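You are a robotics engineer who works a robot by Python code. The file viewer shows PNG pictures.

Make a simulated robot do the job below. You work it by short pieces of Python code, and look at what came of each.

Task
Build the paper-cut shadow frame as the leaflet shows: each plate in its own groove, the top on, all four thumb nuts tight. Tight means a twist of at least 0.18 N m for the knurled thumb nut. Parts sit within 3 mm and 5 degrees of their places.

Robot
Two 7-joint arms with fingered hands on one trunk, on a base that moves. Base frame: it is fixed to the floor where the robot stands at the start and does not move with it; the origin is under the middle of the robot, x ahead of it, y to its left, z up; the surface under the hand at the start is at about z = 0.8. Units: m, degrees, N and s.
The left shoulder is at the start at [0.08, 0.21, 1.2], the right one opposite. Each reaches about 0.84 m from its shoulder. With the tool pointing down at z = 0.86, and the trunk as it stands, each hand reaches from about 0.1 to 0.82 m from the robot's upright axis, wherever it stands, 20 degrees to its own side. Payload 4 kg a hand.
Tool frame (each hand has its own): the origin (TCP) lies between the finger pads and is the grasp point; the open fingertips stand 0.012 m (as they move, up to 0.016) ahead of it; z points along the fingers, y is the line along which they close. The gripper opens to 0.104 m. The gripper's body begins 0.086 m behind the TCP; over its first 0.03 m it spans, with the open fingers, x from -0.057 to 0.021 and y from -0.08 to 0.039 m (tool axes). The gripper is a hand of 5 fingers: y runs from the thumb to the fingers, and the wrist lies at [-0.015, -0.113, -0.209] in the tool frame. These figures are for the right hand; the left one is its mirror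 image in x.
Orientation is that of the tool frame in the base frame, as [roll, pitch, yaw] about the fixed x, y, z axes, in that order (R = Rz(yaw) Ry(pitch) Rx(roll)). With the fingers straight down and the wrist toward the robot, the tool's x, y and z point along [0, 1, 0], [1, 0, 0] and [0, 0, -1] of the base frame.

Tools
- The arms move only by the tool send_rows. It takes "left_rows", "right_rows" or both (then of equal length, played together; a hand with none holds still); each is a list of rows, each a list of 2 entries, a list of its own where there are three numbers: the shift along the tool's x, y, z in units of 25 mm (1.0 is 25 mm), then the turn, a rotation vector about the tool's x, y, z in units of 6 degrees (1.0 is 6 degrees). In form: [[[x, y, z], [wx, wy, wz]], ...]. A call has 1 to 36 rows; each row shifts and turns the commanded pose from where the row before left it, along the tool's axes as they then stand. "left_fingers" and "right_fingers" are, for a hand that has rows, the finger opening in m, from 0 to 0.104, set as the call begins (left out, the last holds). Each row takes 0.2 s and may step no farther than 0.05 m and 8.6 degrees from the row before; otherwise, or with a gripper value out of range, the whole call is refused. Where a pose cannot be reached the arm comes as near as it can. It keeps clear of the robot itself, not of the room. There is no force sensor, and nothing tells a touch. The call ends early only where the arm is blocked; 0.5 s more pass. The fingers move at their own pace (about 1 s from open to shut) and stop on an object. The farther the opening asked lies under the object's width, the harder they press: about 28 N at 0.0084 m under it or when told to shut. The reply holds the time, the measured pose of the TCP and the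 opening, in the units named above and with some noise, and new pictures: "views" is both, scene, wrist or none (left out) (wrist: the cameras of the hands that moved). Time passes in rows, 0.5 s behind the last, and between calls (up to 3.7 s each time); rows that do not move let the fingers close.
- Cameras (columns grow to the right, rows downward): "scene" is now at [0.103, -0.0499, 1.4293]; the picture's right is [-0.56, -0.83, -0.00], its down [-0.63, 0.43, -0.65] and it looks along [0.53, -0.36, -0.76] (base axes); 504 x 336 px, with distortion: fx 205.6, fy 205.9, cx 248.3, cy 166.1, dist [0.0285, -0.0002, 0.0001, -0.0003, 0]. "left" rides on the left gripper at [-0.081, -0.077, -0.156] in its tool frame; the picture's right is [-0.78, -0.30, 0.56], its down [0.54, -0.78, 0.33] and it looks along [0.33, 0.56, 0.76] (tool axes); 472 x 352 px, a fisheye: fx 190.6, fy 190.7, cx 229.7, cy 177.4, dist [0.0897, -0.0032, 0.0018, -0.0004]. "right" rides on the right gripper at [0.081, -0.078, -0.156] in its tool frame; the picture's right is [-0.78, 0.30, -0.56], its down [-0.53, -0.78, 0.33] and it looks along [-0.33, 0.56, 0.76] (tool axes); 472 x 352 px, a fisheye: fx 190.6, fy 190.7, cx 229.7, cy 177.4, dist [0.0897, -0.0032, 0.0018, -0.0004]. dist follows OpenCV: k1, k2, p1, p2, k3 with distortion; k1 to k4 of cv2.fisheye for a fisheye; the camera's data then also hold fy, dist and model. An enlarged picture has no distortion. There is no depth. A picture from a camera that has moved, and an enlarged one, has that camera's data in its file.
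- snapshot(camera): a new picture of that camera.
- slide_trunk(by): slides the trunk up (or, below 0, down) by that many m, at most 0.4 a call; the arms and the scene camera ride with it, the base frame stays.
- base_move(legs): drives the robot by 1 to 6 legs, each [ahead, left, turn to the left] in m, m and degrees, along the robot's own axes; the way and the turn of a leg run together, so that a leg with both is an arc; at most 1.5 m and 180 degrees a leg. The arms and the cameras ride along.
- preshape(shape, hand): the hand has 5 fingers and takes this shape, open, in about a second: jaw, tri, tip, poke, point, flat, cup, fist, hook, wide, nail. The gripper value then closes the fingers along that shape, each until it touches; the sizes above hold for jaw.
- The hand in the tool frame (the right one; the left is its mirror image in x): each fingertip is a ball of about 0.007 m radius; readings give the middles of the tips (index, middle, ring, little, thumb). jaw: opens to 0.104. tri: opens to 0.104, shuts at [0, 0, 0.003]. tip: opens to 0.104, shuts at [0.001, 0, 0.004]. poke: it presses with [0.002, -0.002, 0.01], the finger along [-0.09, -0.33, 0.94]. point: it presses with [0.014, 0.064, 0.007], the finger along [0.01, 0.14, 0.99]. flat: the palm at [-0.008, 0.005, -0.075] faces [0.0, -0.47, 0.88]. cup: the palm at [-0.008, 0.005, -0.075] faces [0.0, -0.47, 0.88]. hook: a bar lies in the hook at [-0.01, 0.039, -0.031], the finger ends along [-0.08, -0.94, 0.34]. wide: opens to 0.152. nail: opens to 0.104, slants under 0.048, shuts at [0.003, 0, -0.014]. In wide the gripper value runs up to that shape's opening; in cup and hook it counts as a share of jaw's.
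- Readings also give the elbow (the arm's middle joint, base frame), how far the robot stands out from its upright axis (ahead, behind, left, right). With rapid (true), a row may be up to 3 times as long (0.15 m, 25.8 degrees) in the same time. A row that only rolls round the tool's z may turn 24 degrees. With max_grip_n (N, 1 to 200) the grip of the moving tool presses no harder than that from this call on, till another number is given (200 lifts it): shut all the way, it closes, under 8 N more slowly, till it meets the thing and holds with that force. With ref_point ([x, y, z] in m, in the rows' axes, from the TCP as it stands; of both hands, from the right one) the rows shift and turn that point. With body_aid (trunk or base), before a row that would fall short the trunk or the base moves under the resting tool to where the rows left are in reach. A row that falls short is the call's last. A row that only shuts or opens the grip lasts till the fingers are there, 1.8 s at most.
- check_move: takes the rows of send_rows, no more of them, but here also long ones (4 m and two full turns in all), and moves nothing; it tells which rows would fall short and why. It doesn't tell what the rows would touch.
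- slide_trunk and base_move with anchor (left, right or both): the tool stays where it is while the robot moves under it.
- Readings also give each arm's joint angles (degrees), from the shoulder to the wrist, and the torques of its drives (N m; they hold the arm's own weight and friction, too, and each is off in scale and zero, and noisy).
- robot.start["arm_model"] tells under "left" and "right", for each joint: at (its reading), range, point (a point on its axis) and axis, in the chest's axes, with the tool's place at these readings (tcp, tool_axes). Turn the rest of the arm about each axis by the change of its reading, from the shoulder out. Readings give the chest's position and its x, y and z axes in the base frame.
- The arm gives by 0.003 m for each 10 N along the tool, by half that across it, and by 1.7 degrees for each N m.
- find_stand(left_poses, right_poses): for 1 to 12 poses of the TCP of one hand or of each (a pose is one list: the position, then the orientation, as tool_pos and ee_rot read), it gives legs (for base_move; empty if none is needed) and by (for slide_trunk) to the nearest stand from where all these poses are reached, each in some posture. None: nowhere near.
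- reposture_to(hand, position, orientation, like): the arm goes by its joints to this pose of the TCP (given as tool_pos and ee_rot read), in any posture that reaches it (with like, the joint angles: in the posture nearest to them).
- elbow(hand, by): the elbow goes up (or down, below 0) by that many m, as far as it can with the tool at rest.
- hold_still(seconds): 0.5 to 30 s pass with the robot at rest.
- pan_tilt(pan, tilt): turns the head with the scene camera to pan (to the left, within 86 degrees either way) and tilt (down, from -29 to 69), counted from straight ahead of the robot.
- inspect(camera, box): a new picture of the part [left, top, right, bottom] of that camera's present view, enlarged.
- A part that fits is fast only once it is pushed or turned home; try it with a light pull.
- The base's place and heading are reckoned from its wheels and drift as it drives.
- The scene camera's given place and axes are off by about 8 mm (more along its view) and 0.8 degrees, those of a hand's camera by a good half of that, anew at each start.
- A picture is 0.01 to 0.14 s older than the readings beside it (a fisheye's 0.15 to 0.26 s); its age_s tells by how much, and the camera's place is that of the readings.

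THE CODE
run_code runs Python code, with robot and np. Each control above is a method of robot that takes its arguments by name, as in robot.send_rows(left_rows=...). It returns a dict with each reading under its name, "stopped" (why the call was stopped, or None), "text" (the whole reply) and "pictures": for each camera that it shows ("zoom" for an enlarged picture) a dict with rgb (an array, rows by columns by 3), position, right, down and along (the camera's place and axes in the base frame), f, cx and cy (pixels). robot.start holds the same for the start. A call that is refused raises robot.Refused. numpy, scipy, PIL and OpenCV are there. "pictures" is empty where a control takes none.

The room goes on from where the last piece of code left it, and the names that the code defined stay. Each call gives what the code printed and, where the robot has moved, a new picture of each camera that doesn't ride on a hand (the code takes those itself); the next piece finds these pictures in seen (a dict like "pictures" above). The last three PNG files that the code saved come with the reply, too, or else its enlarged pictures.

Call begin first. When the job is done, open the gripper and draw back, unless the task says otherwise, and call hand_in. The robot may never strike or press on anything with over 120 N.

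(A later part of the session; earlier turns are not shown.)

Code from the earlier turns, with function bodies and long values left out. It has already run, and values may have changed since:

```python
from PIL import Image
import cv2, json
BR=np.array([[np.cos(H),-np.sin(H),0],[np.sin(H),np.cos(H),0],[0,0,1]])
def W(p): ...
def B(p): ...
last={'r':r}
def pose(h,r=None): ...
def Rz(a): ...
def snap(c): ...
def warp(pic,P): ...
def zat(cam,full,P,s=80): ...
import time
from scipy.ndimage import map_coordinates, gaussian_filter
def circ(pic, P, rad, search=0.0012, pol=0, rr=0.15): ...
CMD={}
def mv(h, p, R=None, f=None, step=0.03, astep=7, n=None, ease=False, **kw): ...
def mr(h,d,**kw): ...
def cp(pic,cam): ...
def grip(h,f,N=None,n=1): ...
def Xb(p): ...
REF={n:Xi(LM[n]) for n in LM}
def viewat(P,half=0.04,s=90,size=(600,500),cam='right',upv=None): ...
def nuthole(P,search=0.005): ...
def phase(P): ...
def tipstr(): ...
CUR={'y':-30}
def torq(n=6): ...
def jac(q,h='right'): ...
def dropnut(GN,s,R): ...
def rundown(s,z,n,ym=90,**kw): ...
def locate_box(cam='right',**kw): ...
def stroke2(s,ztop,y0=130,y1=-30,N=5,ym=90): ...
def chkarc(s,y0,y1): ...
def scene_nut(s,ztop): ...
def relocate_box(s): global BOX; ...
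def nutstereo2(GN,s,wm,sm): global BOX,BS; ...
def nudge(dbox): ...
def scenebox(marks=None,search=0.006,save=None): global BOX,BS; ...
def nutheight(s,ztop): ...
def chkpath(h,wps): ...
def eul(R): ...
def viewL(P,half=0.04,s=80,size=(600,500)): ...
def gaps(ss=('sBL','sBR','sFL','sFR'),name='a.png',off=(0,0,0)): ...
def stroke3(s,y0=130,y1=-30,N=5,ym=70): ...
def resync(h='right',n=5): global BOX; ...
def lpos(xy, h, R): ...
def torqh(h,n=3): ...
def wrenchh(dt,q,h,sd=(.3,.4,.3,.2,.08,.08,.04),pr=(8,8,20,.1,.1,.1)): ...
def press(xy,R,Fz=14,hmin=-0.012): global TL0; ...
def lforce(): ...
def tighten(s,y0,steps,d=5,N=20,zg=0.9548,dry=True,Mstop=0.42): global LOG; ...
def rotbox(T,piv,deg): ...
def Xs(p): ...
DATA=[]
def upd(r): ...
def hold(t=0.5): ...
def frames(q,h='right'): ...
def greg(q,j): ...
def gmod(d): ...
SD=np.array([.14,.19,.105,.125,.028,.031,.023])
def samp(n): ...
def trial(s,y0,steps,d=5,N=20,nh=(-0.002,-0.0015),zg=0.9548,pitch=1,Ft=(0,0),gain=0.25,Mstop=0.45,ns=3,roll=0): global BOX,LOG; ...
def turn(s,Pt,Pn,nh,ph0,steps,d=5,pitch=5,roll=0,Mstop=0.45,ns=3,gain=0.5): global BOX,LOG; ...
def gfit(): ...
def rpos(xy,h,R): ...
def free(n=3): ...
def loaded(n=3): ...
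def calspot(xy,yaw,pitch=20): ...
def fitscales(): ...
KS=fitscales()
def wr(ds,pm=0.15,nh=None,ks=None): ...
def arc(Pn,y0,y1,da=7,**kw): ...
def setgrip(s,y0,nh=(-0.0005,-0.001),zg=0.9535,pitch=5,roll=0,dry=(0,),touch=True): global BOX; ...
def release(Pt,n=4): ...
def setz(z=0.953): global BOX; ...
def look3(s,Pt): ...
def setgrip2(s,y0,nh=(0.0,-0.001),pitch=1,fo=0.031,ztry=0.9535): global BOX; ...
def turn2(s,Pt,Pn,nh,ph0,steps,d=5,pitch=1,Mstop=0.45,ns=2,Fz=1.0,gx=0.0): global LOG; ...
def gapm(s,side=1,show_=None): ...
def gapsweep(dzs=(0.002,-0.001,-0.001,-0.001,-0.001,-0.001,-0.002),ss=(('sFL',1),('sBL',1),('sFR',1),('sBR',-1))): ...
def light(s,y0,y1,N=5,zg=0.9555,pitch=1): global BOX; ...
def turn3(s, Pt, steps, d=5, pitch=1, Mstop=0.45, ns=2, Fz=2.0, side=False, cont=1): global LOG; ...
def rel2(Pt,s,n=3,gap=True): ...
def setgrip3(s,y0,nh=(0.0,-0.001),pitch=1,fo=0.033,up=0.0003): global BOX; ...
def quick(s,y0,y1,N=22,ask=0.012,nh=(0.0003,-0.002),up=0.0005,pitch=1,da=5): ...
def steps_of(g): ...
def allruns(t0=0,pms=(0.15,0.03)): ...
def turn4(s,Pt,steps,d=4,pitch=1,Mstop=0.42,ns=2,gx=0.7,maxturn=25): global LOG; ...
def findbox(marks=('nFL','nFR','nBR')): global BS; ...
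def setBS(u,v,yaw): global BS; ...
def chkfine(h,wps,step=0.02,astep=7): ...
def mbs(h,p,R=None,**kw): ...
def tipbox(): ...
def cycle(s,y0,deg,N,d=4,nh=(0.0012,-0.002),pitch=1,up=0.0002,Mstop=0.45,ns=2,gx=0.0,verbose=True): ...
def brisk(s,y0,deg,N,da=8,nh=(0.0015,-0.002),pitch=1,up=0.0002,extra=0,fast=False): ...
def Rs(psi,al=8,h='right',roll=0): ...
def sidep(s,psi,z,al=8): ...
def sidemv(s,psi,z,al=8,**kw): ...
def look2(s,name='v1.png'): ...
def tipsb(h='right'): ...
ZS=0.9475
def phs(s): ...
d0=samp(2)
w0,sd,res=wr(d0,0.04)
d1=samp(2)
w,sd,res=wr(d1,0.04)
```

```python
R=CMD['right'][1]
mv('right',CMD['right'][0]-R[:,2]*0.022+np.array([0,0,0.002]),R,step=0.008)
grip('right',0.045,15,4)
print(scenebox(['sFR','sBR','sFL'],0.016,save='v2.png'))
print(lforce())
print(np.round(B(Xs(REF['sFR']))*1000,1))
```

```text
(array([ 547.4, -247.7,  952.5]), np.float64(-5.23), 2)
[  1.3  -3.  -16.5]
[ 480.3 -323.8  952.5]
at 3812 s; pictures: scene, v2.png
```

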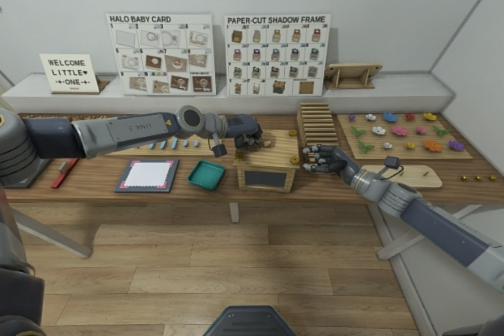

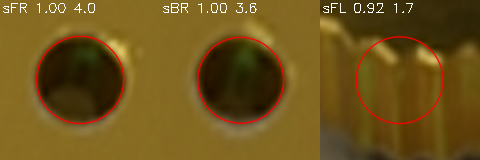

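```python
def nutpos(s,P=None,n=2):
    P=Xs([*REF[s][:2],0.9553]) if P is None else P; out=[]
    for i in range(n):
        hold(); DATA[-1]['bad']=DATA[-1]['w']<0.038
        Q,R_,n_,sc,q=nuthole(P,0.006); out.append(Q)
    return np.mean(out,0)
def tipmid(h='right',n=3):
    o=[]
    for i in range(n):
        hold(); DATA[-1]['bad']=DATA[-1]['w']<0.038; p,R=pose(h); o.append(p+R@np.array([0,0,0.0034]))
    return np.mean(o,0)
Pn=Xs([*REF['sFR'][:2],0.9553]); print(np.round(B(Pn)*1000,1))
R=Rs(80,8); zt=0.9497
tgt=np.array([Pn[0]+0.001,Pn[1]+0.0005,zt])
mbs('right',B(tgt-R[:,2]*(0.0034+0.010)+[0,0,0.001]),R,step=0.008)
Q=nutpos('sFR',Pn,3); print('nut by wrist',np.round(B(Q)*1000,1))
Pn=Q
def place(h,Pn,psi,bey=0.003,zt=0.9497,lat=0,al=8,it=2):
    R=Rs(psi,al,h); zh=R[:,2]*[1,1,0]; zh/=np.linalg.norm(zh)
    tg=np.array([Pn[0],Pn[1],zt])+zh*bey+R[:,1]*lat
    mbs(h,B(tg-R[:,2]*0.0034),R,step=0.006)
    for i in range(it):
        e=tg-tipmid(h); print('  err',np.round(B(e)*1000,1))
        if np.abs(e).max()<0.0007: break
        mv(h,CMD[h][0]+0.8*e,R,step=0.006)
    CUR['psi']=psi
place('right',Pn,80,0.002)
def look3(P,name='v1.png',cam='right'):
    a,_=viewat(P,0.035,90,(600,500),cam)
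    b,_=viewat(P,0.035,70,(600,500),'scene')
    Image.fromarray(np.hstack([a,b])).save(name)
look3(Pn)
```

```text
[ 480.3 -323.8  955.4]
nut by wrist [ 480.8 -321.   955.4]
  err [-0.5 -1.7 -1.4]
  err [0.1 0.4 1. ]
at 3820 s; pictures: scene, v1.png
```

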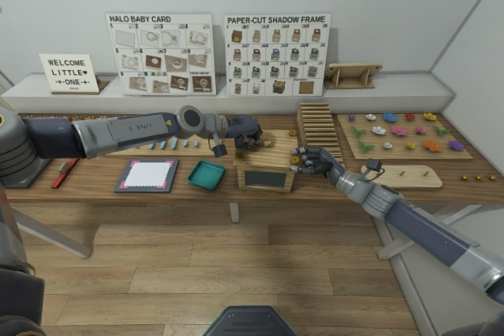

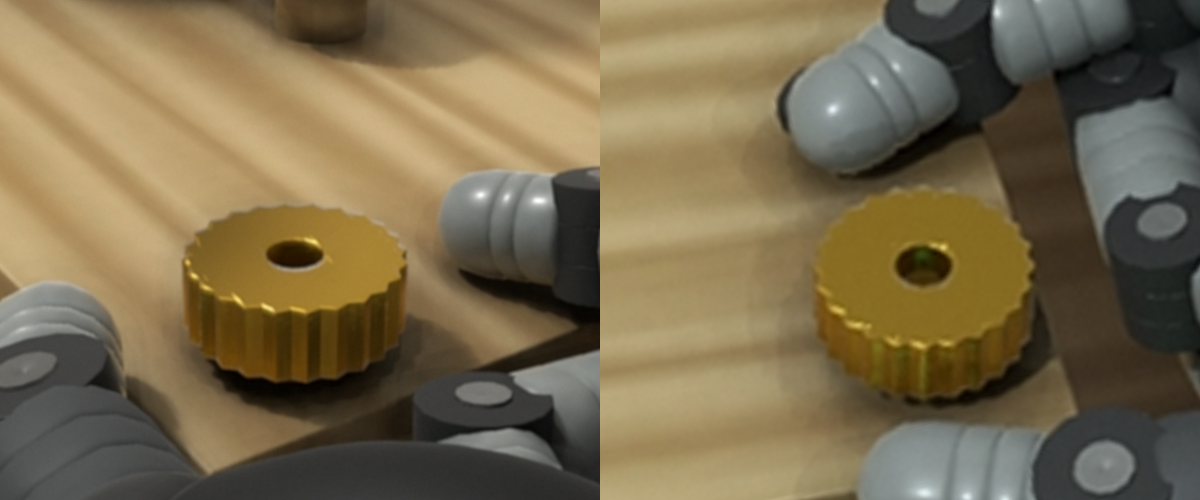

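```python
def wallph(q,Q,span=50):
    d=B(np.array(q['position'])-Q); a0=np.arctan2(d[1],d[0]); da=np.radians(np.linspace(-span,span,401)); a=a0+da
    P=Q+np.stack([np.c_[0.0124*np.cos(a),0.0124*np.sin(a),z+0*a] for z in (-0.0025,-0.0035,-0.0045,-0.0055,-0.0065)])@BR.T
    im=warp(q,P)[0].astype(float).mean(0)+4; s=np.log(im[:,0]+im[:,1]); s=s-gaussian_filter(s,40); wn=np.hanning(len(s))
    k=np.sum(s*wn*np.exp(1j*24*da))/wn.sum()
    return np.degrees(np.angle(k))/24,abs(k),np.degrees(a0)
def wph(P,cam='right'):
    full=cp(snap(cam),cam); q=cp(zat(cam,full,P,56),cam); Q,r_,sc,im=circ(q,P,0.0032,0.005,0,0.04); Q,r_,sc,im=circ(q,Q,0.0032,0.0005,0,0.04)
    ph,amp,a0=wallph(q,Q); return ph,amp,a0,Q,q,sc
Ps=Xs([*REF['sFR'][:2],0.9553])
place('right',Ps,80,0.0015,0.9495)
for i in range(3):
    for cam in ('right','scene'):
        ph,amp,a0,Q,q,sc=wph(Ps,cam); print(cam,'rel %.1f amp %.3f a0 %.1f abs %.1f'%(ph,amp,a0,(ph+a0)%15),np.round(B(Q-Ps)*1000,1),round(sc,1))
look3(Ps)
```

```text
err [ 0.3  0.9 -0.4]
  err [ 0.3  1.  -0.5]
right rel 3.6 amp 0.085 a0 -128.5 abs 10.1 [-0.3  3.   0. ] 4.8
scene rel -1.8 amp 0.020 a0 161.5 abs 9.7 [-2.9  1.   0. ] 4.0
right rel 3.7 amp 0.086 a0 -128.5 abs 10.1 [-0.3  3.   0. ] 4.7
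scene rel -1.8 amp 0.020 a0 161.5 abs 9.7 [-2.9  1.   0. ] 4.0
right rel 3.7 amp 0.087 a0 -128.5 abs 10.1 [-0.3  3.   0. ] 4.6
scene rel -1.7 amp 0.020 a0 161.5 abs 9.8 [-2.9  1.   0. ] 4.0
at 3825 s; pictures: scene, v1.png
```

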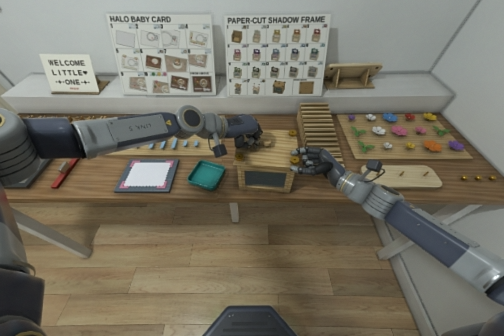

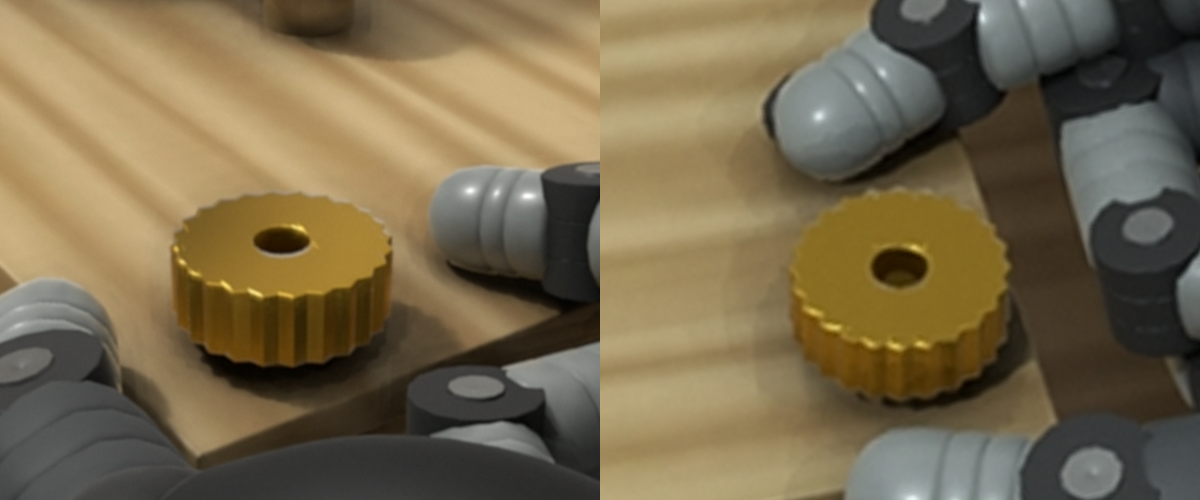

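```python
def rotabout(h,P,deg,n=1):
    p,R=CMD[h]; Rz_=Rz(deg); mv(h,P+Rz_@(p-P),Rz_@R); CUR['psi']+=deg
def st(h='right'):
    ft=np.array(last['r'][h+'_fingertips'])[[0,4]]*1000
    return np.linalg.norm(ft[0]-ft[1])-14,ft
def twist(P,N,steps,d=-4,Fmax=10,h='right',cam='right'):
    d0=samp(2); gfit(); w0=wr(d0,0.04)[0]
    ph,amp,a0,Q0,q,sc=wph(P,cam); ab=(ph+a0)%15; tot=0; print('open abs %.1f'%ab,np.round(w0,2)); ims=[]
    grip(h,0.0,N,4)
    try:
        for i in range(steps+1):
            if i: rotabout(h,P,d)
            DATA[-1]['bad']=True; w=wr([DATA[-1]],0.04)[0]-w0; g,ft=st(h)
            ph,amp,a0,Q,q,sc=wph(Q0,cam); a2=(ph+a0)%15; dd=(a2-ab+10)%15-10; tot+=dd; ab=a2
            print(' psi %.0f nut %.1f (%.1f) amp %.3f F %s Mz %.2f gap %.1f w %.1f tips %s dQ %s'%(CUR['psi'],tot,dd,amp,np.round(w[:3],1),w[5],g,DATA[-1]['w']*1000,np.round(ft,1).tolist(),np.round(B(Q-Q0)*1000,1)[:2]))
            ims.append(q['rgb'])
            if g<15 or np.abs(ft[:,0]).max()>4 or np.linalg.norm(w[:2])>Fmax or np.linalg.norm((Q-Q0)[:2])>0.0045: print('abort'); break
    finally:
        grip(h,0.042,N,4)
    ph,amp,a0,Q,q,sc=wph(Q0,cam); a2=(ph+a0)%15; print('released: nut %.1f'%(tot+(a2-ab+7.5)%15-7.5),np.round(B(Q-Q0)*1000,1)[:2])
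    ims=[cv2.resize(i_,(300,300*i_.shape[0]//i_.shape[1])) for i_ in ims]
    while len(ims)%6: ims.append(ims[0]*0)
    Image.fromarray(np.vstack([np.hstack(ims[i:i+6]) for i in range(0,len(ims),6)])).save('v2.png')
Pc=Ps+W([0,0.001,0])-W([0,0,0])
twist(Pc,12,5)
```

```text
open abs 10.1 [ 0.13  1.02 -2.08  0.01  0.02  0.01]
 psi 80 nut 0.9 (0.9) amp 0.066 F [-0.9  0.3 -0.1] Mz -0.26 gap 34.9 w 31.8 tips [[1.2, 24.4, 5.0], [1.3, -24.5, 3.2]] dQ [0.2 0.3]
 psi 76 nut 0.0 (-0.9) amp 0.069 F [-1.5 -0.4  1.4] Mz -0.46 gap 34.9 w 31.7 tips [[1.2, 22.7, 5.4], [0.7, -26.1, 2.8]] dQ [ 0.8 -0.5]
 psi 72 nut 0.5 (0.4) amp 0.062 F [-0.3 -0.4  0.8] Mz -0.43 gap 23.3 w 28.1 tips [[2.4, 16.3, 3.3], [1.5, -21.0, 2.1]] dQ [ 0.8 -1.9]
 psi 68 nut 1.0 (0.6) amp 0.059 F [-0.2 -1.1  0.3] Mz -0.66 gap 19.9 w 23.6 tips [[1.8, 14.7, 3.2], [1.2, -19.2, 1.7]] dQ [ 1.3 -1.6]
 psi 64 nut 0.9 (-0.1) amp 0.059 F [ 0.6 -3.1  1.2] Mz -0.13 gap 19.3 w 22.5 tips [[1.8, 14.7, 3.2], [0.8, -18.6, 2.3]] dQ [ 1.1 -2.1]
 psi 60 nut 0.5 (-0.4) amp 0.058 F [-0.8 -3.5  0.8] Mz -0.47 gap 19.3 w 22.3 tips [[1.8, 14.7, 3.2], [0.8, -18.6, 2.3]] dQ [ 1.3 -3.3]
released: nut 1.4 [ 2.1 -0.8]
at 3833 s; pictures: scene, v2.png
```

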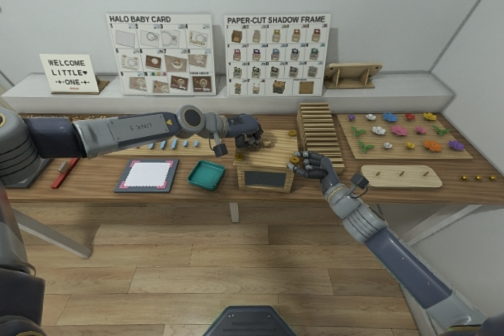

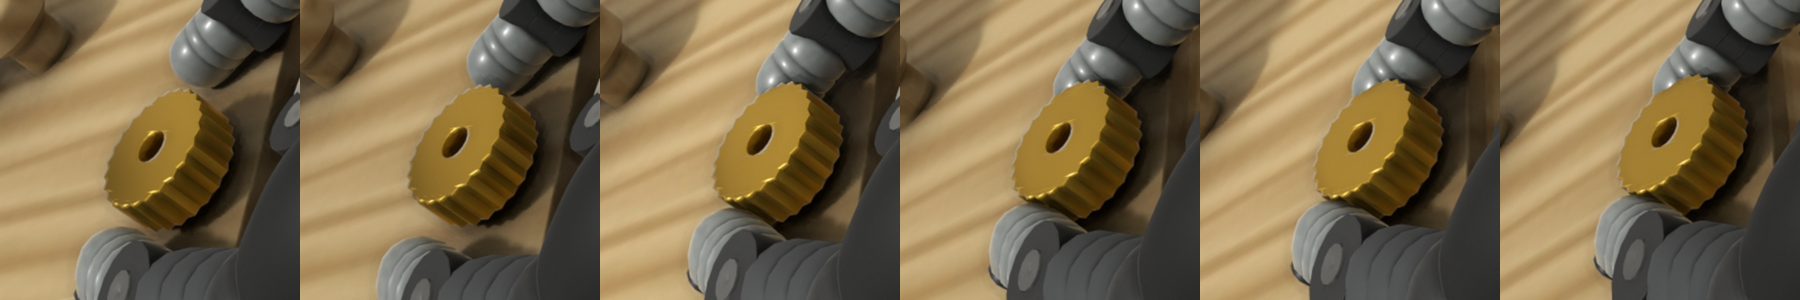

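```python
rotabout('right',Pc,24)
print(scenebox(['sFR','sBR'],0.006))
Ps=Xs([*REF['sFR'][:2],0.9553]); print(np.round(B(Ps)*1000,1))
place('right',Ps,84,0.0015,0.9503)
look3(Ps)
Pc=Ps+W([0,0.001,0])-W([0,0,0])
twist(Pc,20,7)
```

```text
(array([ 547.3, -247.6,  952.6]), np.float64(-5.24), 2)
[ 480.1 -323.7  955.5]
  err [0.9 0.3 1.2]
  err [ 0.5 -0.8 -0.3]
open abs 10.1 [-0.33  0.26  0.37 -0.01 -0.01 -0.1 ]
 psi 84 nut 0.5 (0.5) amp 0.067 F [ 9.8 -0.4 -0.3] Mz 0.60 gap 21.3 w 27.5 tips [[1.1, 17.4, 2.4], [0.6, -17.9, 2.7]] dQ [ 0.8 -1. ]
 psi 80 nut -7.9 (-8.4) amp 0.092 F [ 8.4  3.  -1.6] Mz 0.36 gap 12.9 w 21.7 tips [[0.4, 14.1, 1.5], [0.2, -12.8, 1.2]] dQ [ 2.4 -2. ]
abort
released: nut -10.5 [ 2.  -3.3]
at 3846 s; pictures: scene, v1.png, v2.png
```

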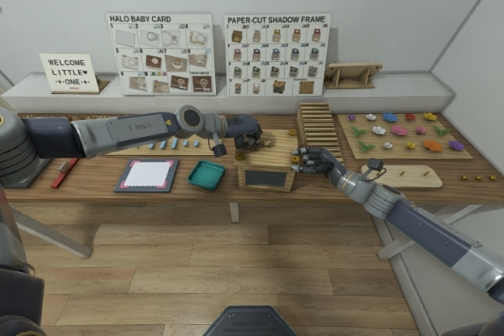

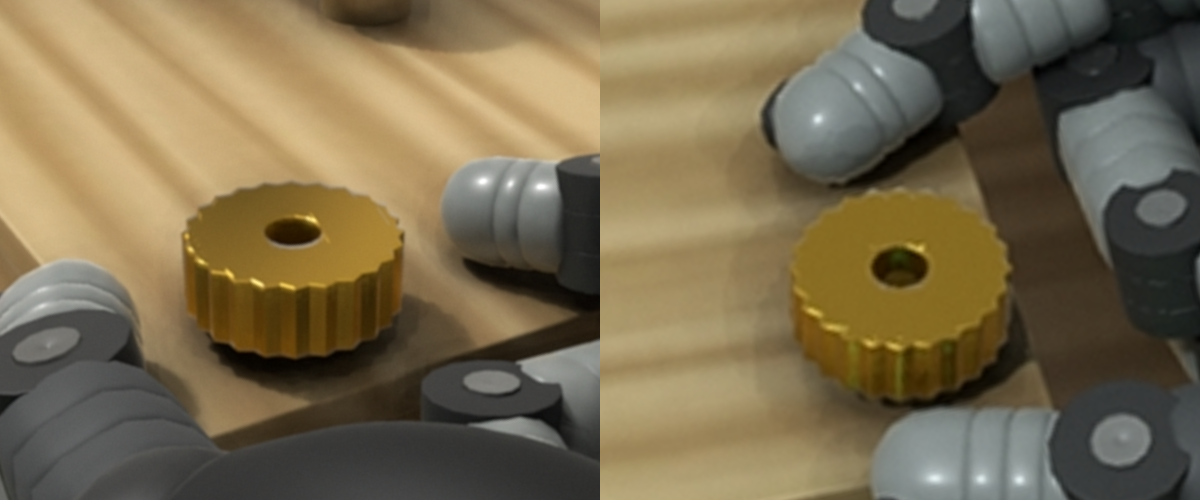

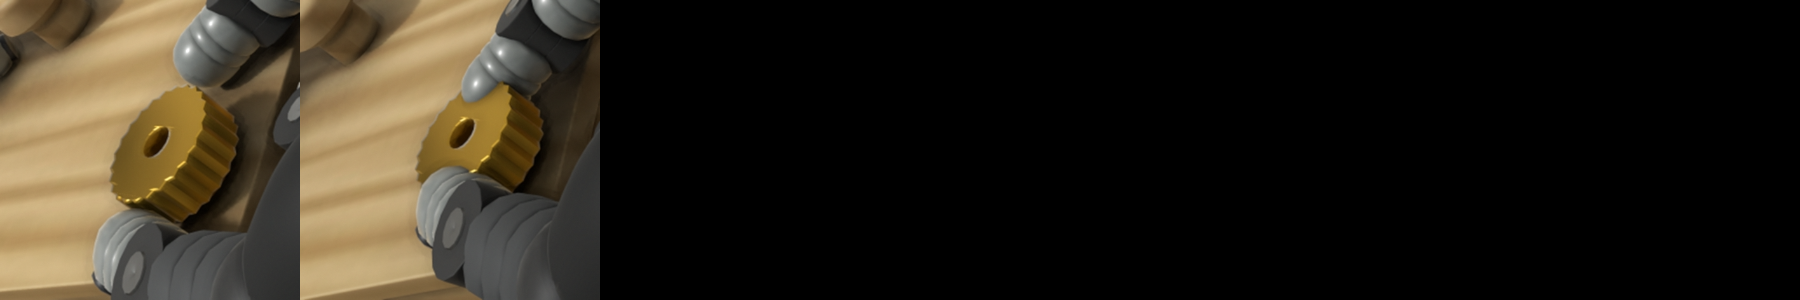

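```python
rotabout('right',Pc,4)
print(scenebox(['sFR','sBR'],0.006),lforce())
Ps=Xs([*REF['sFR'][:2],0.9553]); print(np.round(B(Ps)*1000,1)); Pc=Ps+W([0,0.001,0])-W([0,0,0])
place('right',Ps,86,0.0015,0.9503,lat=-0.0018)
print('SD',SD,'KS',KS)
def tq(n=8):
    ds=samp(n)
    return np.array([d['t'] for d in ds]),ds[-1]['q']
def wdiff(t1,t0,q,pm=0.04,h='right'):
    ks=KS if h=='right' else np.ones(7)
    dt=(t1.mean(0)-t0.mean(0))/ks; J=jac(q,h); sd=np.sqrt(SD**2*(1/len(t1)+1/len(t0))+(0.02*dt)**2)
    A=np.r_[J/sd[:,None],np.diag([1/20,1/20,1/20,1/pm,1/pm,1/2.])]; x=np.linalg.lstsq(A,np.r_[dt/sd,np.zeros(6)],rcond=None)[0]
    C=np.linalg.inv(A.T@A); return np.round(x,2),round(np.sqrt(C[5,5]),3),round(np.linalg.norm((J@x-dt)/sd),1)
T0=time.time() if 'time' in dir() else None
import time; T0=time.time()
base=[]
rotabout('right',Pc,-4)
for i in range(3):
    base.append(tq(8)); 
    if i<2: rotabout('right',Pc,-8)
rotabout('right',Pc,20); rotabout('right',Pc,-4)
print(time.time()-T0,CUR)
t,q=tq(8); print('open again',wdiff(t,base[0][0],q))
ph,amp,a0,Q0,q_,sc=wph(Ps); print('abs %.1f'%((ph+a0)%15))
look3(Ps)
```

```text
(array([ 548.9, -248.1,  952.7]), np.float64(-4.75), 2) [  2.8  -2.9 -16. ]
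[ 482.4 -324.8  955.5]
  err [ 2.7 -1.1  1.8]
  err [-2.8  0.2 -0.5]
SD [0.14  0.19  0.105 0.125 0.028 0.031 0.023] KS [0.9505 0.9215 0.9331 1.0236 0.9731 1.0379 1.128 ]
85.34452700614929 {'y': 75, 'psi': 82}
open again (array([ 0.05, -0.62, -0.01,  0.01,  0.01,  0.14]), np.float64(0.074), np.float64(1.8))
abs 14.3
at 3874 s; pictures: scene, v1.png
```

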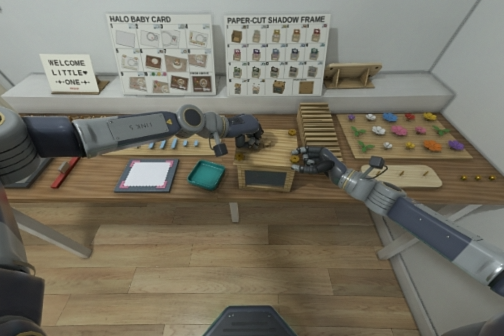

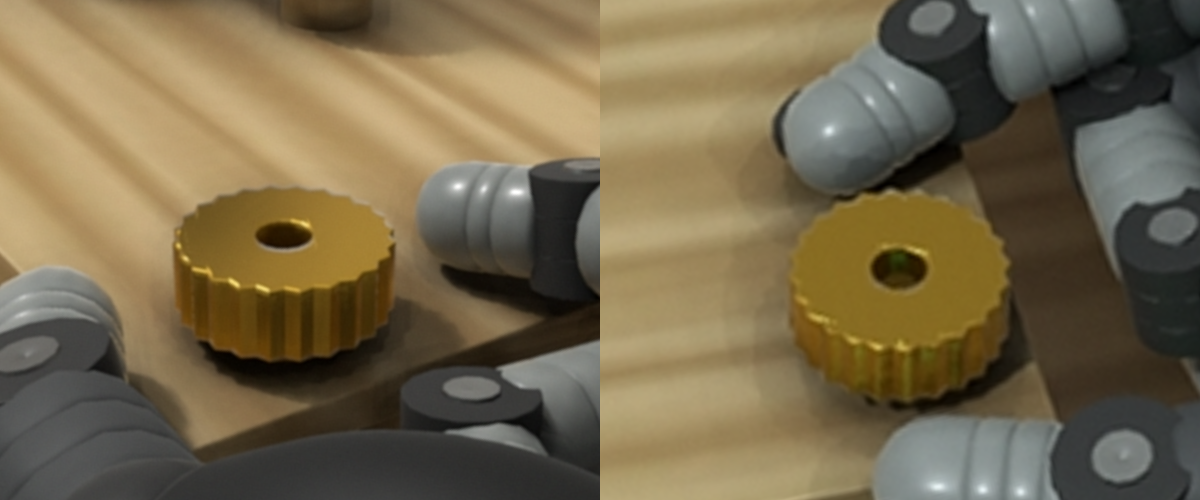

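```python
def tqs(n=8,gmin=15.5,h='right'):
    T=[]
    for i in range(n):
        r=hold(); DATA[-1]['bad']=True; T.append(r[h+'_joint torques']); g,ft=st(h)
        if g<gmin and r[h+'_opening']<0.036 if (h+'_opening') in r else g<gmin: raise RuntimeError('sinking %s'%ft)
    return np.array(T),np.array(r[h+'_joint angles'])
grip('right',0.0,12,5)
try:
    t,q=tqs(3); print('closed',wdiff(t,base[0][0],q),st()[0],tipstr())
    ph,amp,a0,Q,q_,sc=wph(Q0); print(' abs %.1f'%((ph+a0)%15))
    for i in (1,2):
        rotabout('right',Pc,-8)
        t,q=tqs(8); print('tw',CUR['psi'],wdiff(t,base[i][0],q),'first/last',wdiff(t[:3],base[i][0],q)[0][5],wdiff(t[-3:],base[i][0],q)[0][5],round(st()[0],1),tipstr())
        ph,amp,a0,Q,q_,sc=wph(Q0); print(' abs %.1f'%((ph+a0)%15))
    look3(Ps)
finally:
    grip('right',0.042,12,4)
t2,q=tq(8); print('held-open',wdiff(t,t2,q),'open-base',wdiff(t2,base[2][0],q))
ph,amp,a0,Q,q_,sc=wph(Q0); print(' abs %.1f'%((ph+a0)%15))
```

```text
closed (array([-2.83, -0.6 ,  1.39, -0.02, -0.02,  0.13]), np.float64(0.101), np.float64(0.8)) 20.94695981054719 [[1.3, 17.1, 4.4], [-8.0, -1.0, -58.0], [1.1, -17.8, 2.6]]
 abs 0.5
tw 74 (array([-0.41,  0.04,  0.43,  0.  ,  0.  , -0.19]), np.float64(0.075), np.float64(1.0)) first/last -0.08 -0.22 19.3 [[0.8, 16.4, 5.7], [-7.8, -3.0, -59.0], [-0.2, -16.8, 3.1]]
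 abs 0.7
tw 66 (array([-1.13, -0.66,  0.42,  0.  ,  0.  , -0.27]), np.float64(0.078), np.float64(1.6)) first/last -0.35 -0.3 19.6 [[0.0, 15.6, 5.2], [-7.3, -3.0, -58.7], [-0.3, -17.9, 2.3]]
 abs 13.7
held-open (array([-0.48, -0.52,  0.23,  0.  ,  0.01, -0.22]), np.float64(0.078), np.float64(1.4)) open-base (array([-0.66, -0.15,  0.19, -0.  , -0.01, -0.05]), np.float64(0.078), np.float64(0.5))
 abs 13.7
at 3894 s; pictures: scene, v1.png
```

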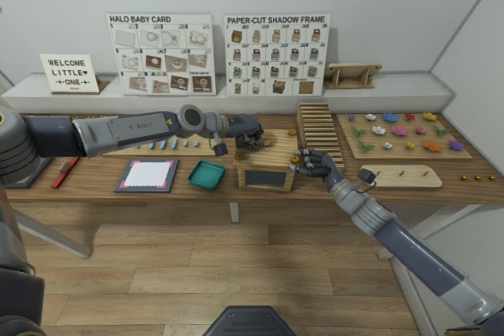

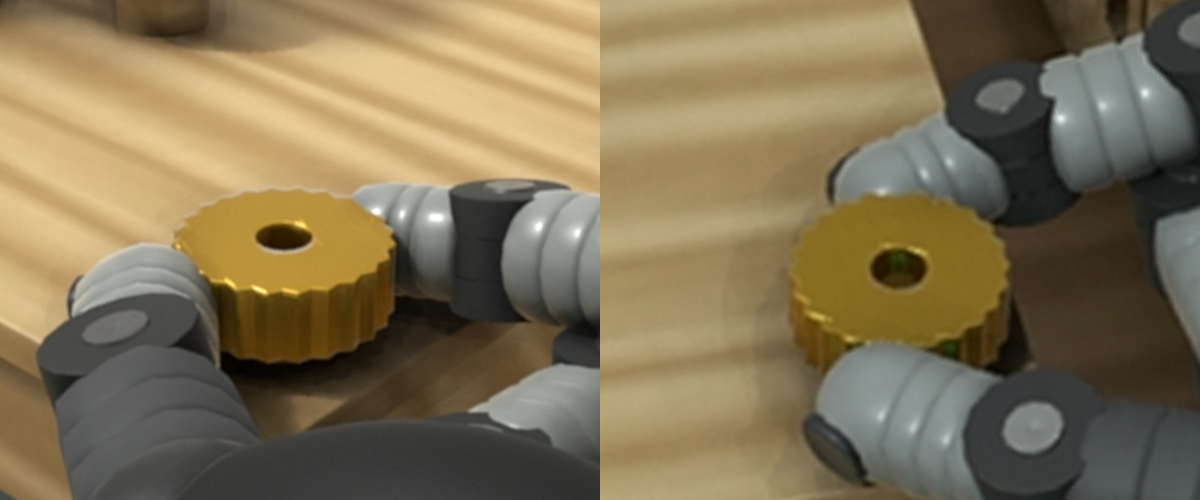

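```python
def twist2(P,N,steps,d=-5,h='right',cam='right',meas=8,gmin=15.0,view=True):
    ph,amp,a0,Q0,q,sc=wph(P,cam); ab=(ph+a0)%15; tot=0; print('open abs %.1f'%ab); ims=[]; t=None
    grip(h,0.0,N,5)
    try:
        for i in range(steps+1):
            if i: rotabout(h,P,d)
            g,ft=st(h)
            if g<gmin or np.abs(ft[:,0]).max()>4: print('abort',g,np.round(ft,1).tolist()); break
            ph,amp,a0,Q,q,sc=wph(Q0,cam); a2=(ph+a0)%15; dd=(a2-ab+10)%15-10; tot+=dd; ab=a2
            print(' psi %.0f nut %.1f (%.1f) amp %.3f gap %.1f tips %s dQ %s'%(CUR['psi'],tot,dd,amp,g,np.round(ft,1).tolist(),np.round(B(Q-Q0)*1000,1)[:2]))
            ims.append(q['rgb'])
            if np.linalg.norm((Q-Q0)[:2])>0.006: print('abort dQ'); break
        else:
            if meas: t,qq=tqs(meas,gmin,h)
    except RuntimeError as e: print(e)
    finally:
        grip(h,0.042,N,4)
    ph,amp,a0,Q,q,sc=wph(Q0,cam); a2=(ph+a0)%15; print('released: nut %.1f abs %.1f'%(tot+(a2-ab+7.5)%15-7.5,a2),np.round(B(Q-Q0)*1000,1)[:2])
    if t is not None:
        t2,qq=tqs(meas,0,h); print('held-open',wdiff(t,t2,qq,h=h))
    ims=[cv2.resize(i_,(300,300*i_.shape[0]//i_.shape[1])) for i_ in ims]
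    if ims and view:
        while len(ims)%6: ims.append(ims[0]*0)
        Image.fromarray(np.vstack([np.hstack(ims[i:i+6]) for i in range(0,len(ims),6)])).save('v2.png')
    return tot
rotabout('right',Pc,20); rotabout('right',Pc,-4)
twist2(Pc,15,7)
```

```text
open abs 12.5
 psi 82 nut 1.9 (1.9) amp 0.066 gap 19.9 tips [[-0.2, 15.8, 4.3], [-0.3, -18.1, 3.2]] dQ [-0.2  0.3]
 psi 77 nut 1.4 (-0.5) amp 0.052 gap 20.0 tips [[0.3, 16.9, 4.4], [0.0, -17.0, 2.5]] dQ [0.1 0.2]
 psi 72 nut 1.5 (0.1) amp 0.062 gap 20.2 tips [[1.7, 18.1, 3.8], [0.0, -16.1, 3.1]] dQ [0.7 0.1]
 psi 67 nut 0.9 (-0.5) amp 0.067 gap 18.6 tips [[0.8, 16.4, 5.0], [0.0, -16.1, 3.1]] dQ [ 1.4 -0.3]
 psi 62 nut -2.1 (-3.1) amp 0.063 gap 19.9 tips [[0.1, 17.8, 3.8], [0.0, -16.1, 3.1]] dQ [ 1.4 -1. ]
 psi 57 nut 0.1 (2.2) amp 0.063 gap 18.1 tips [[0.3, 16.6, 4.4], [1.6, -15.4, 2.8]] dQ [ 1.4 -2.8]
 psi 52 nut 1.0 (0.9) amp 0.057 gap 18.0 tips [[0.9, 17.4, 3.8], [0.6, -14.6, 3.8]] dQ [ 0.7 -4.3]
 psi 47 nut 1.2 (0.2) amp 0.048 gap 18.7 tips [[-0.3, 18.1, 3.9], [0.6, -14.6, 3.8]] dQ [-0.1 -5.4]
released: nut 0.8 abs 13.3 [ 2.1 -2.4]
held-open (array([-7.55, -4.06, -0.05,  0.01, -0.02, -0.17]), np.float64(0.071), np.float64(1.7))
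at 3914 s; pictures: scene, v2.png
```

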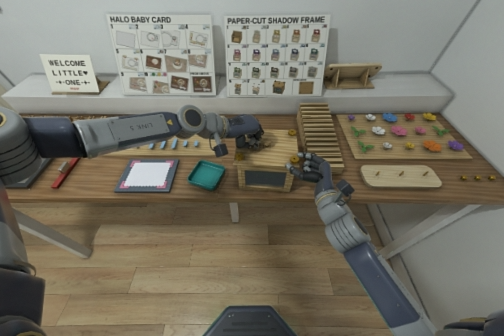

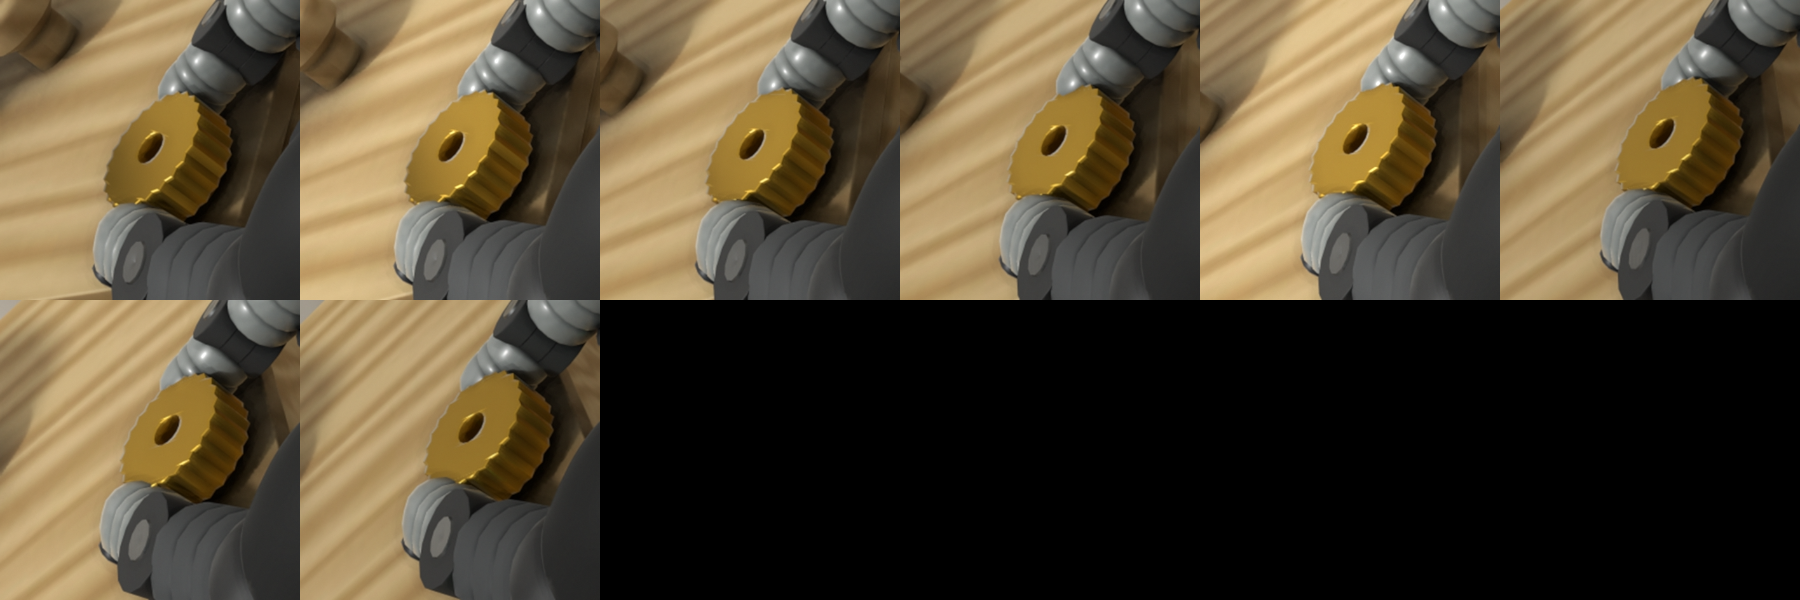

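```python
def rot0(h,deg,ns=(0,0,0.001)):
    p,R=CMD[h]; P=p+R@np.array(ns); Rz_=Rz(deg); mv(h,P+Rz_@(p-P),Rz_@R); CUR['psi']+=deg
print('drift',np.round(B(tipmid()-CMD['right'][0]-CMD['right'][1]@[0,0,0.0034])*1000,1), np.round(B(Pc-CMD['right'][0])*1000,1))
rotabout('right',Pc,39)
print('drift',np.round(B(tipmid()-CMD['right'][0]-CMD['right'][1]@[0,0,0.0034])*1000,1), np.round(B(Pc-CMD['right'][0])*1000,1))
print(scenebox(['sFR','sBR'],0.006),lforce())
Ps=Xs([*REF['sFR'][:2],0.9553]); print(np.round(B(Ps)*1000,1),np.round(B(tipmid()-Ps)*1000,1))
look3(Ps)
```

```text
drift [-1.1  0.2 -0.3] [3.7 1.5 3.7]
drift [-0.3  0.6 -0.9] [1.9 3.5 3.7]
(array([ 549.1, -247.9,  952.7]), np.float64(-4.8), 2) [  6.5  -1.  -18.3]
[ 482.5 -324.5  955.6] [-3.2  3.1 -5. ]
at 3922 s; pictures: scene, v1.png
```

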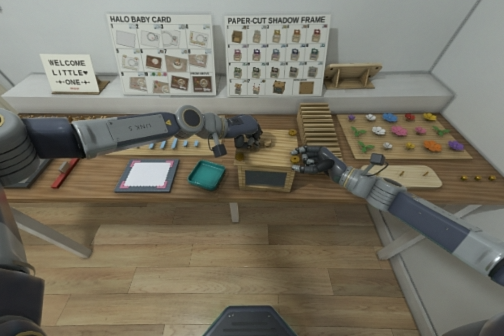

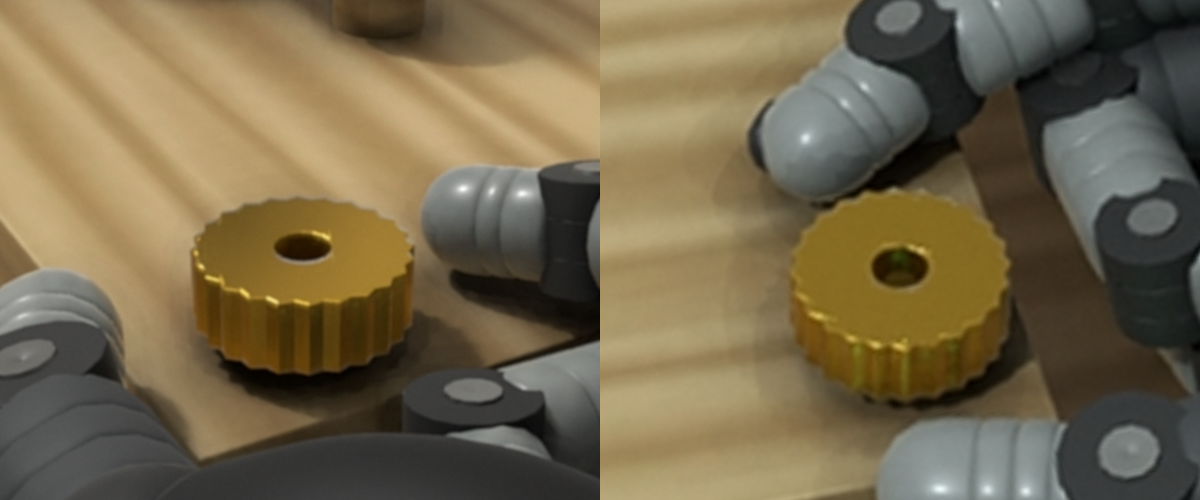

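```python
def rotabout(h,P,deg,n=1): rot0(h,deg,NSS[h])
NSS={'right':(0,0,0.001),'left':(0,0,0.001)}
rot0('right',-4)
def nut_tool(P,h='right',n=2):
    o=[]
    for i in range(n):
        hold(); DATA[-1]['bad']=True
        ph,amp,a0,Q,q,sc=wph(P,h); p,R=pose(h); o.append(R.T@(Q-np.array([0,0,0.0048])-p))
    return np.round(np.mean(o,0)*1000,1)
print(nut_tool(Ps),np.round(B(tipmid()-Ps)*1000,1))
look3(Ps)
```

```text
[0.6 2.  4.8] [-1.4  0.8 -5.4]
at 3926 s; pictures: scene, v1.png
```

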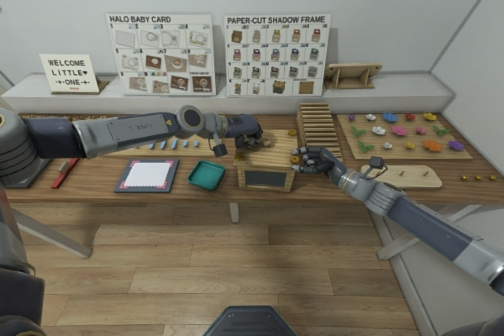

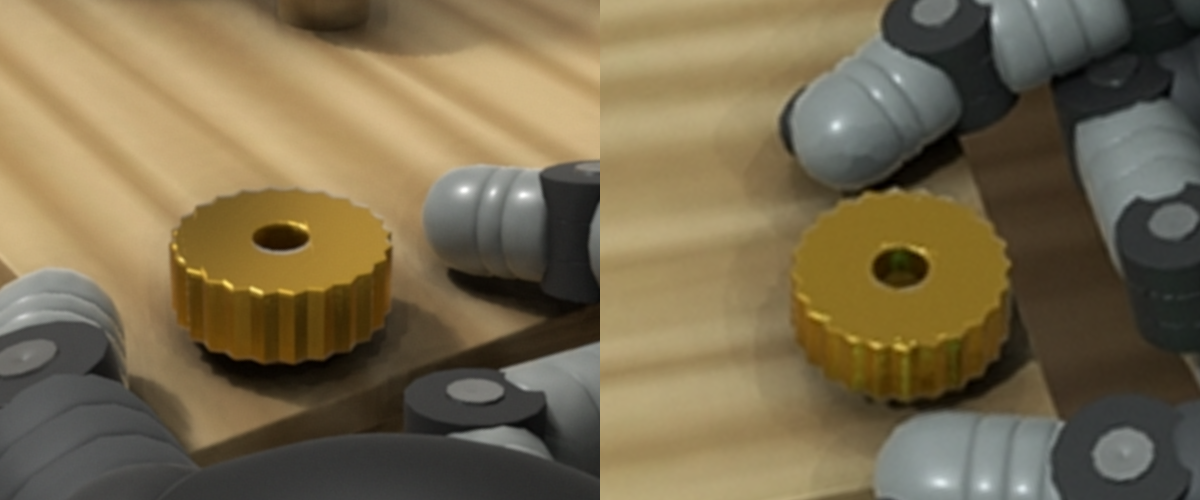

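```python
mv('right',CMD['right'][0]+CMD['right'][1][:,2]*0.0005,step=0.003)
twist2(Ps,18,5,gmin=14)
```

```text
open abs 12.9
 psi 82 nut 0.8 (0.8) amp 0.071 gap 18.2 tips [[0.2, 16.7, 2.9], [0.3, -15.5, 2.3]] dQ [ 0.6 -1.2]
 psi 77 nut 0.6 (-0.2) amp 0.052 gap 18.2 tips [[0.2, 16.7, 2.9], [0.3, -15.5, 2.3]] dQ [ 1.4 -1.3]
 psi 72 nut 0.2 (-0.5) amp 0.055 gap 18.5 tips [[0.2, 18.1, 4.1], [0.6, -14.4, 2.7]] dQ [ 2.2 -1.8]
 psi 67 nut -0.1 (-0.3) amp 0.067 gap 18.5 tips [[0.2, 18.1, 4.1], [0.6, -14.4, 2.7]] dQ [ 2.8 -2. ]
 psi 62 nut -0.5 (-0.4) amp 0.049 gap 17.3 tips [[0.3, 16.9, 3.7], [0.6, -14.4, 2.7]] dQ [ 3.  -2.8]
 psi 57 nut -2.8 (-2.3) amp 0.060 gap 18.0 tips [[0.2, 17.0, 2.7], [1.4, -15.0, 2.0]] dQ [ 2.2 -4.6]
released: nut 0.2 abs 13.1 [ 2.4 -1. ]
held-open (array([-3.76, -5.72, -0.56, -0.  , -0.  , -0.22]), np.float64(0.09), np.float64(0.9))
at 3943 s; pictures: scene, v2.png
```

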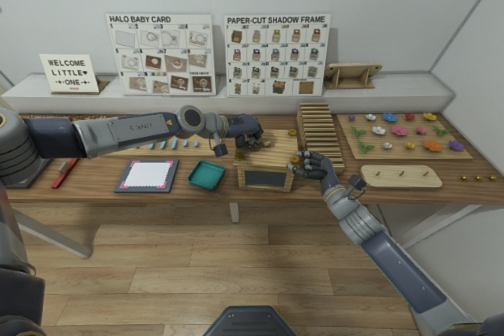

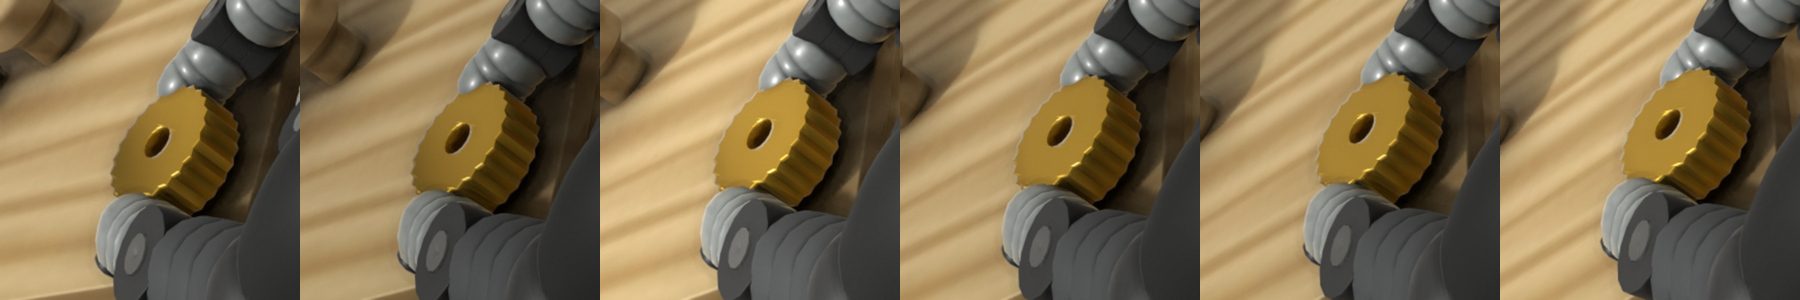

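```python
def center(h,P,tg,n=2,tol=0.8,it=3):
    for i in range(it):
        nt=nut_tool(P,h,n); e=(nt-np.array(tg)); R=CMD[h][1]; d=R@e/1000
        print('  nut in tool',nt,'err',np.round(B(d)*1000,1))
        if np.abs(e).max()<tol: break
        mv(h,CMD[h][0]+0.8*d,step=0.004)
rot0('right',29); rot0('right',-4)
center('right',Ps,(0.9,2.0,4.6))
look3(Ps)
twist2(Ps,22,4,gmin=13.5,meas=6)
```

```text
nut in tool [1.  4.9 6.5] err [ 3.1  1.5 -0.2]
  nut in tool [1.7 1.5 4.2] err [-0.5 -0.2  0.8]
open abs 12.8
 psi 82 nut 0.6 (0.6) amp 0.068 gap 20.0 tips [[0.8, 14.8, 3.6], [0.3, -19.2, 3.7]] dQ [ 0.1 -0.2]
 psi 77 nut 0.3 (-0.3) amp 0.058 gap 20.1 tips [[-0.8, 15.2, 4.5], [0.2, -18.9, 3.0]] dQ [ 0.3 -0.7]
 psi 72 nut -0.0 (-0.3) amp 0.061 gap 19.5 tips [[-0.8, 15.2, 4.5], [-0.5, -18.3, 3.2]] dQ [ 0.9 -1. ]
abort 11.660085736411716 [[9.0, 8.4, 3.1], [0.0, -15.6, 1.9]]
released: nut 0.1 abs 13.0 [ 0.4 -2.3]
at 3954 s; pictures: scene, v1.png, v2.png
```

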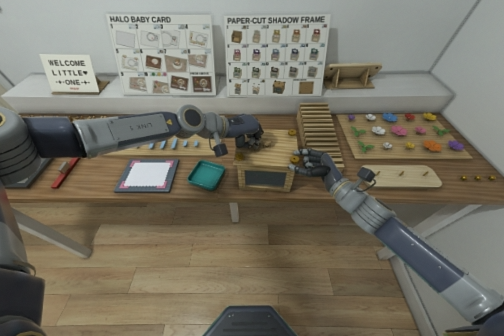

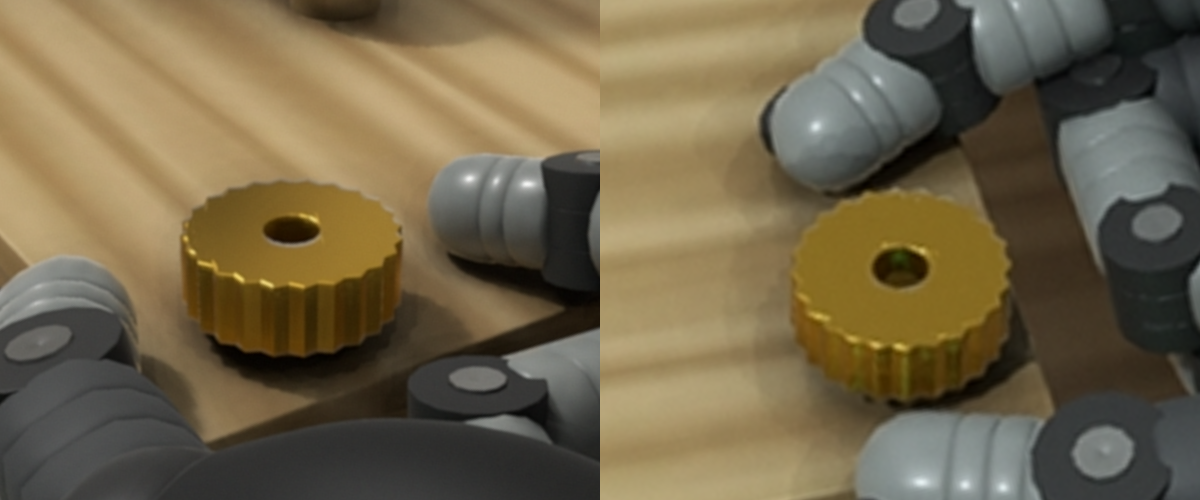

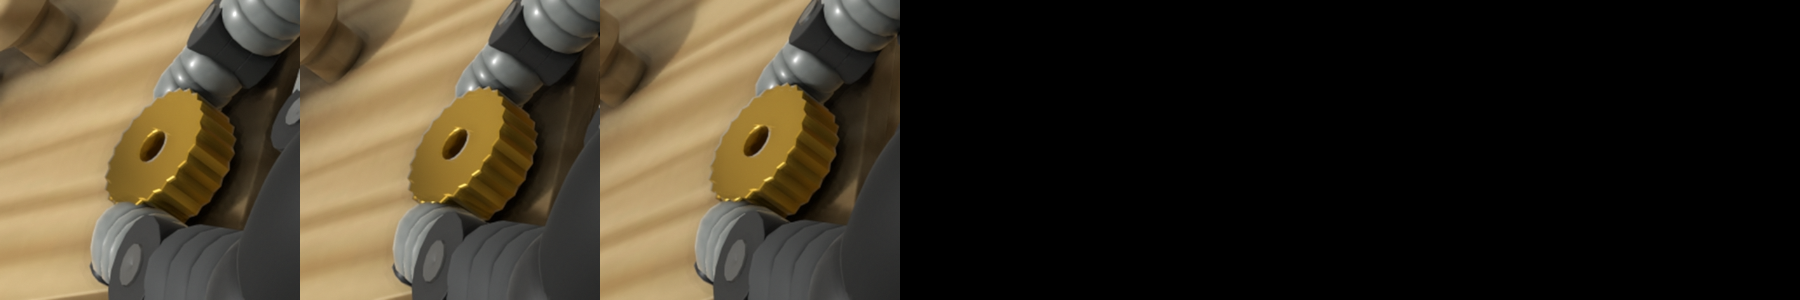

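```python
def retreat(h,d=0.025,up=0.03):
    p,R=CMD[h]; mv(h,p-R[:,2]*d+[0,0,0.003],step=0.01); mr(h,[0,0,up],step=0.015)
retreat('right')
print(scenebox(['sFR','sBR'],0.008),lforce())
Ps=Xs([*REF['sBR'][:2],0.9553]); print(np.round(B(Ps)*1000,1))
R=Rs(100,8); pre=np.array([Ps[0],Ps[1],0.9503])-R[:,2]*0.03
print(chkfine('right',[(B(pre+[0,0,0.03]),R),(B(pre+[0,0,0.003]),R)]))
mbs('right',B(pre+[0,0,0.03]),R,step=0.02)
mbs('right',B(pre+[0,0,0.003]),R,step=0.01)
resync('right',3)
a,_=viewat(Ps+W([0,-0.05,0])-W([0,0,0]),0.14,160,(900,700),'scene'); Image.fromarray(a).save('v1.png')
```

```text
(array([ 548.9, -247.9,  952.7]), np.float64(-4.78), 2) [  3.5   2.2 -19.3]
[ 601.8 -334.5  955.7]
9 every row is in reach
True
 resync [ 0.3 -0.8 -1.5] [-0.23 -0.12  0.01]
at 3962 s; pictures: scene, v1.png
```

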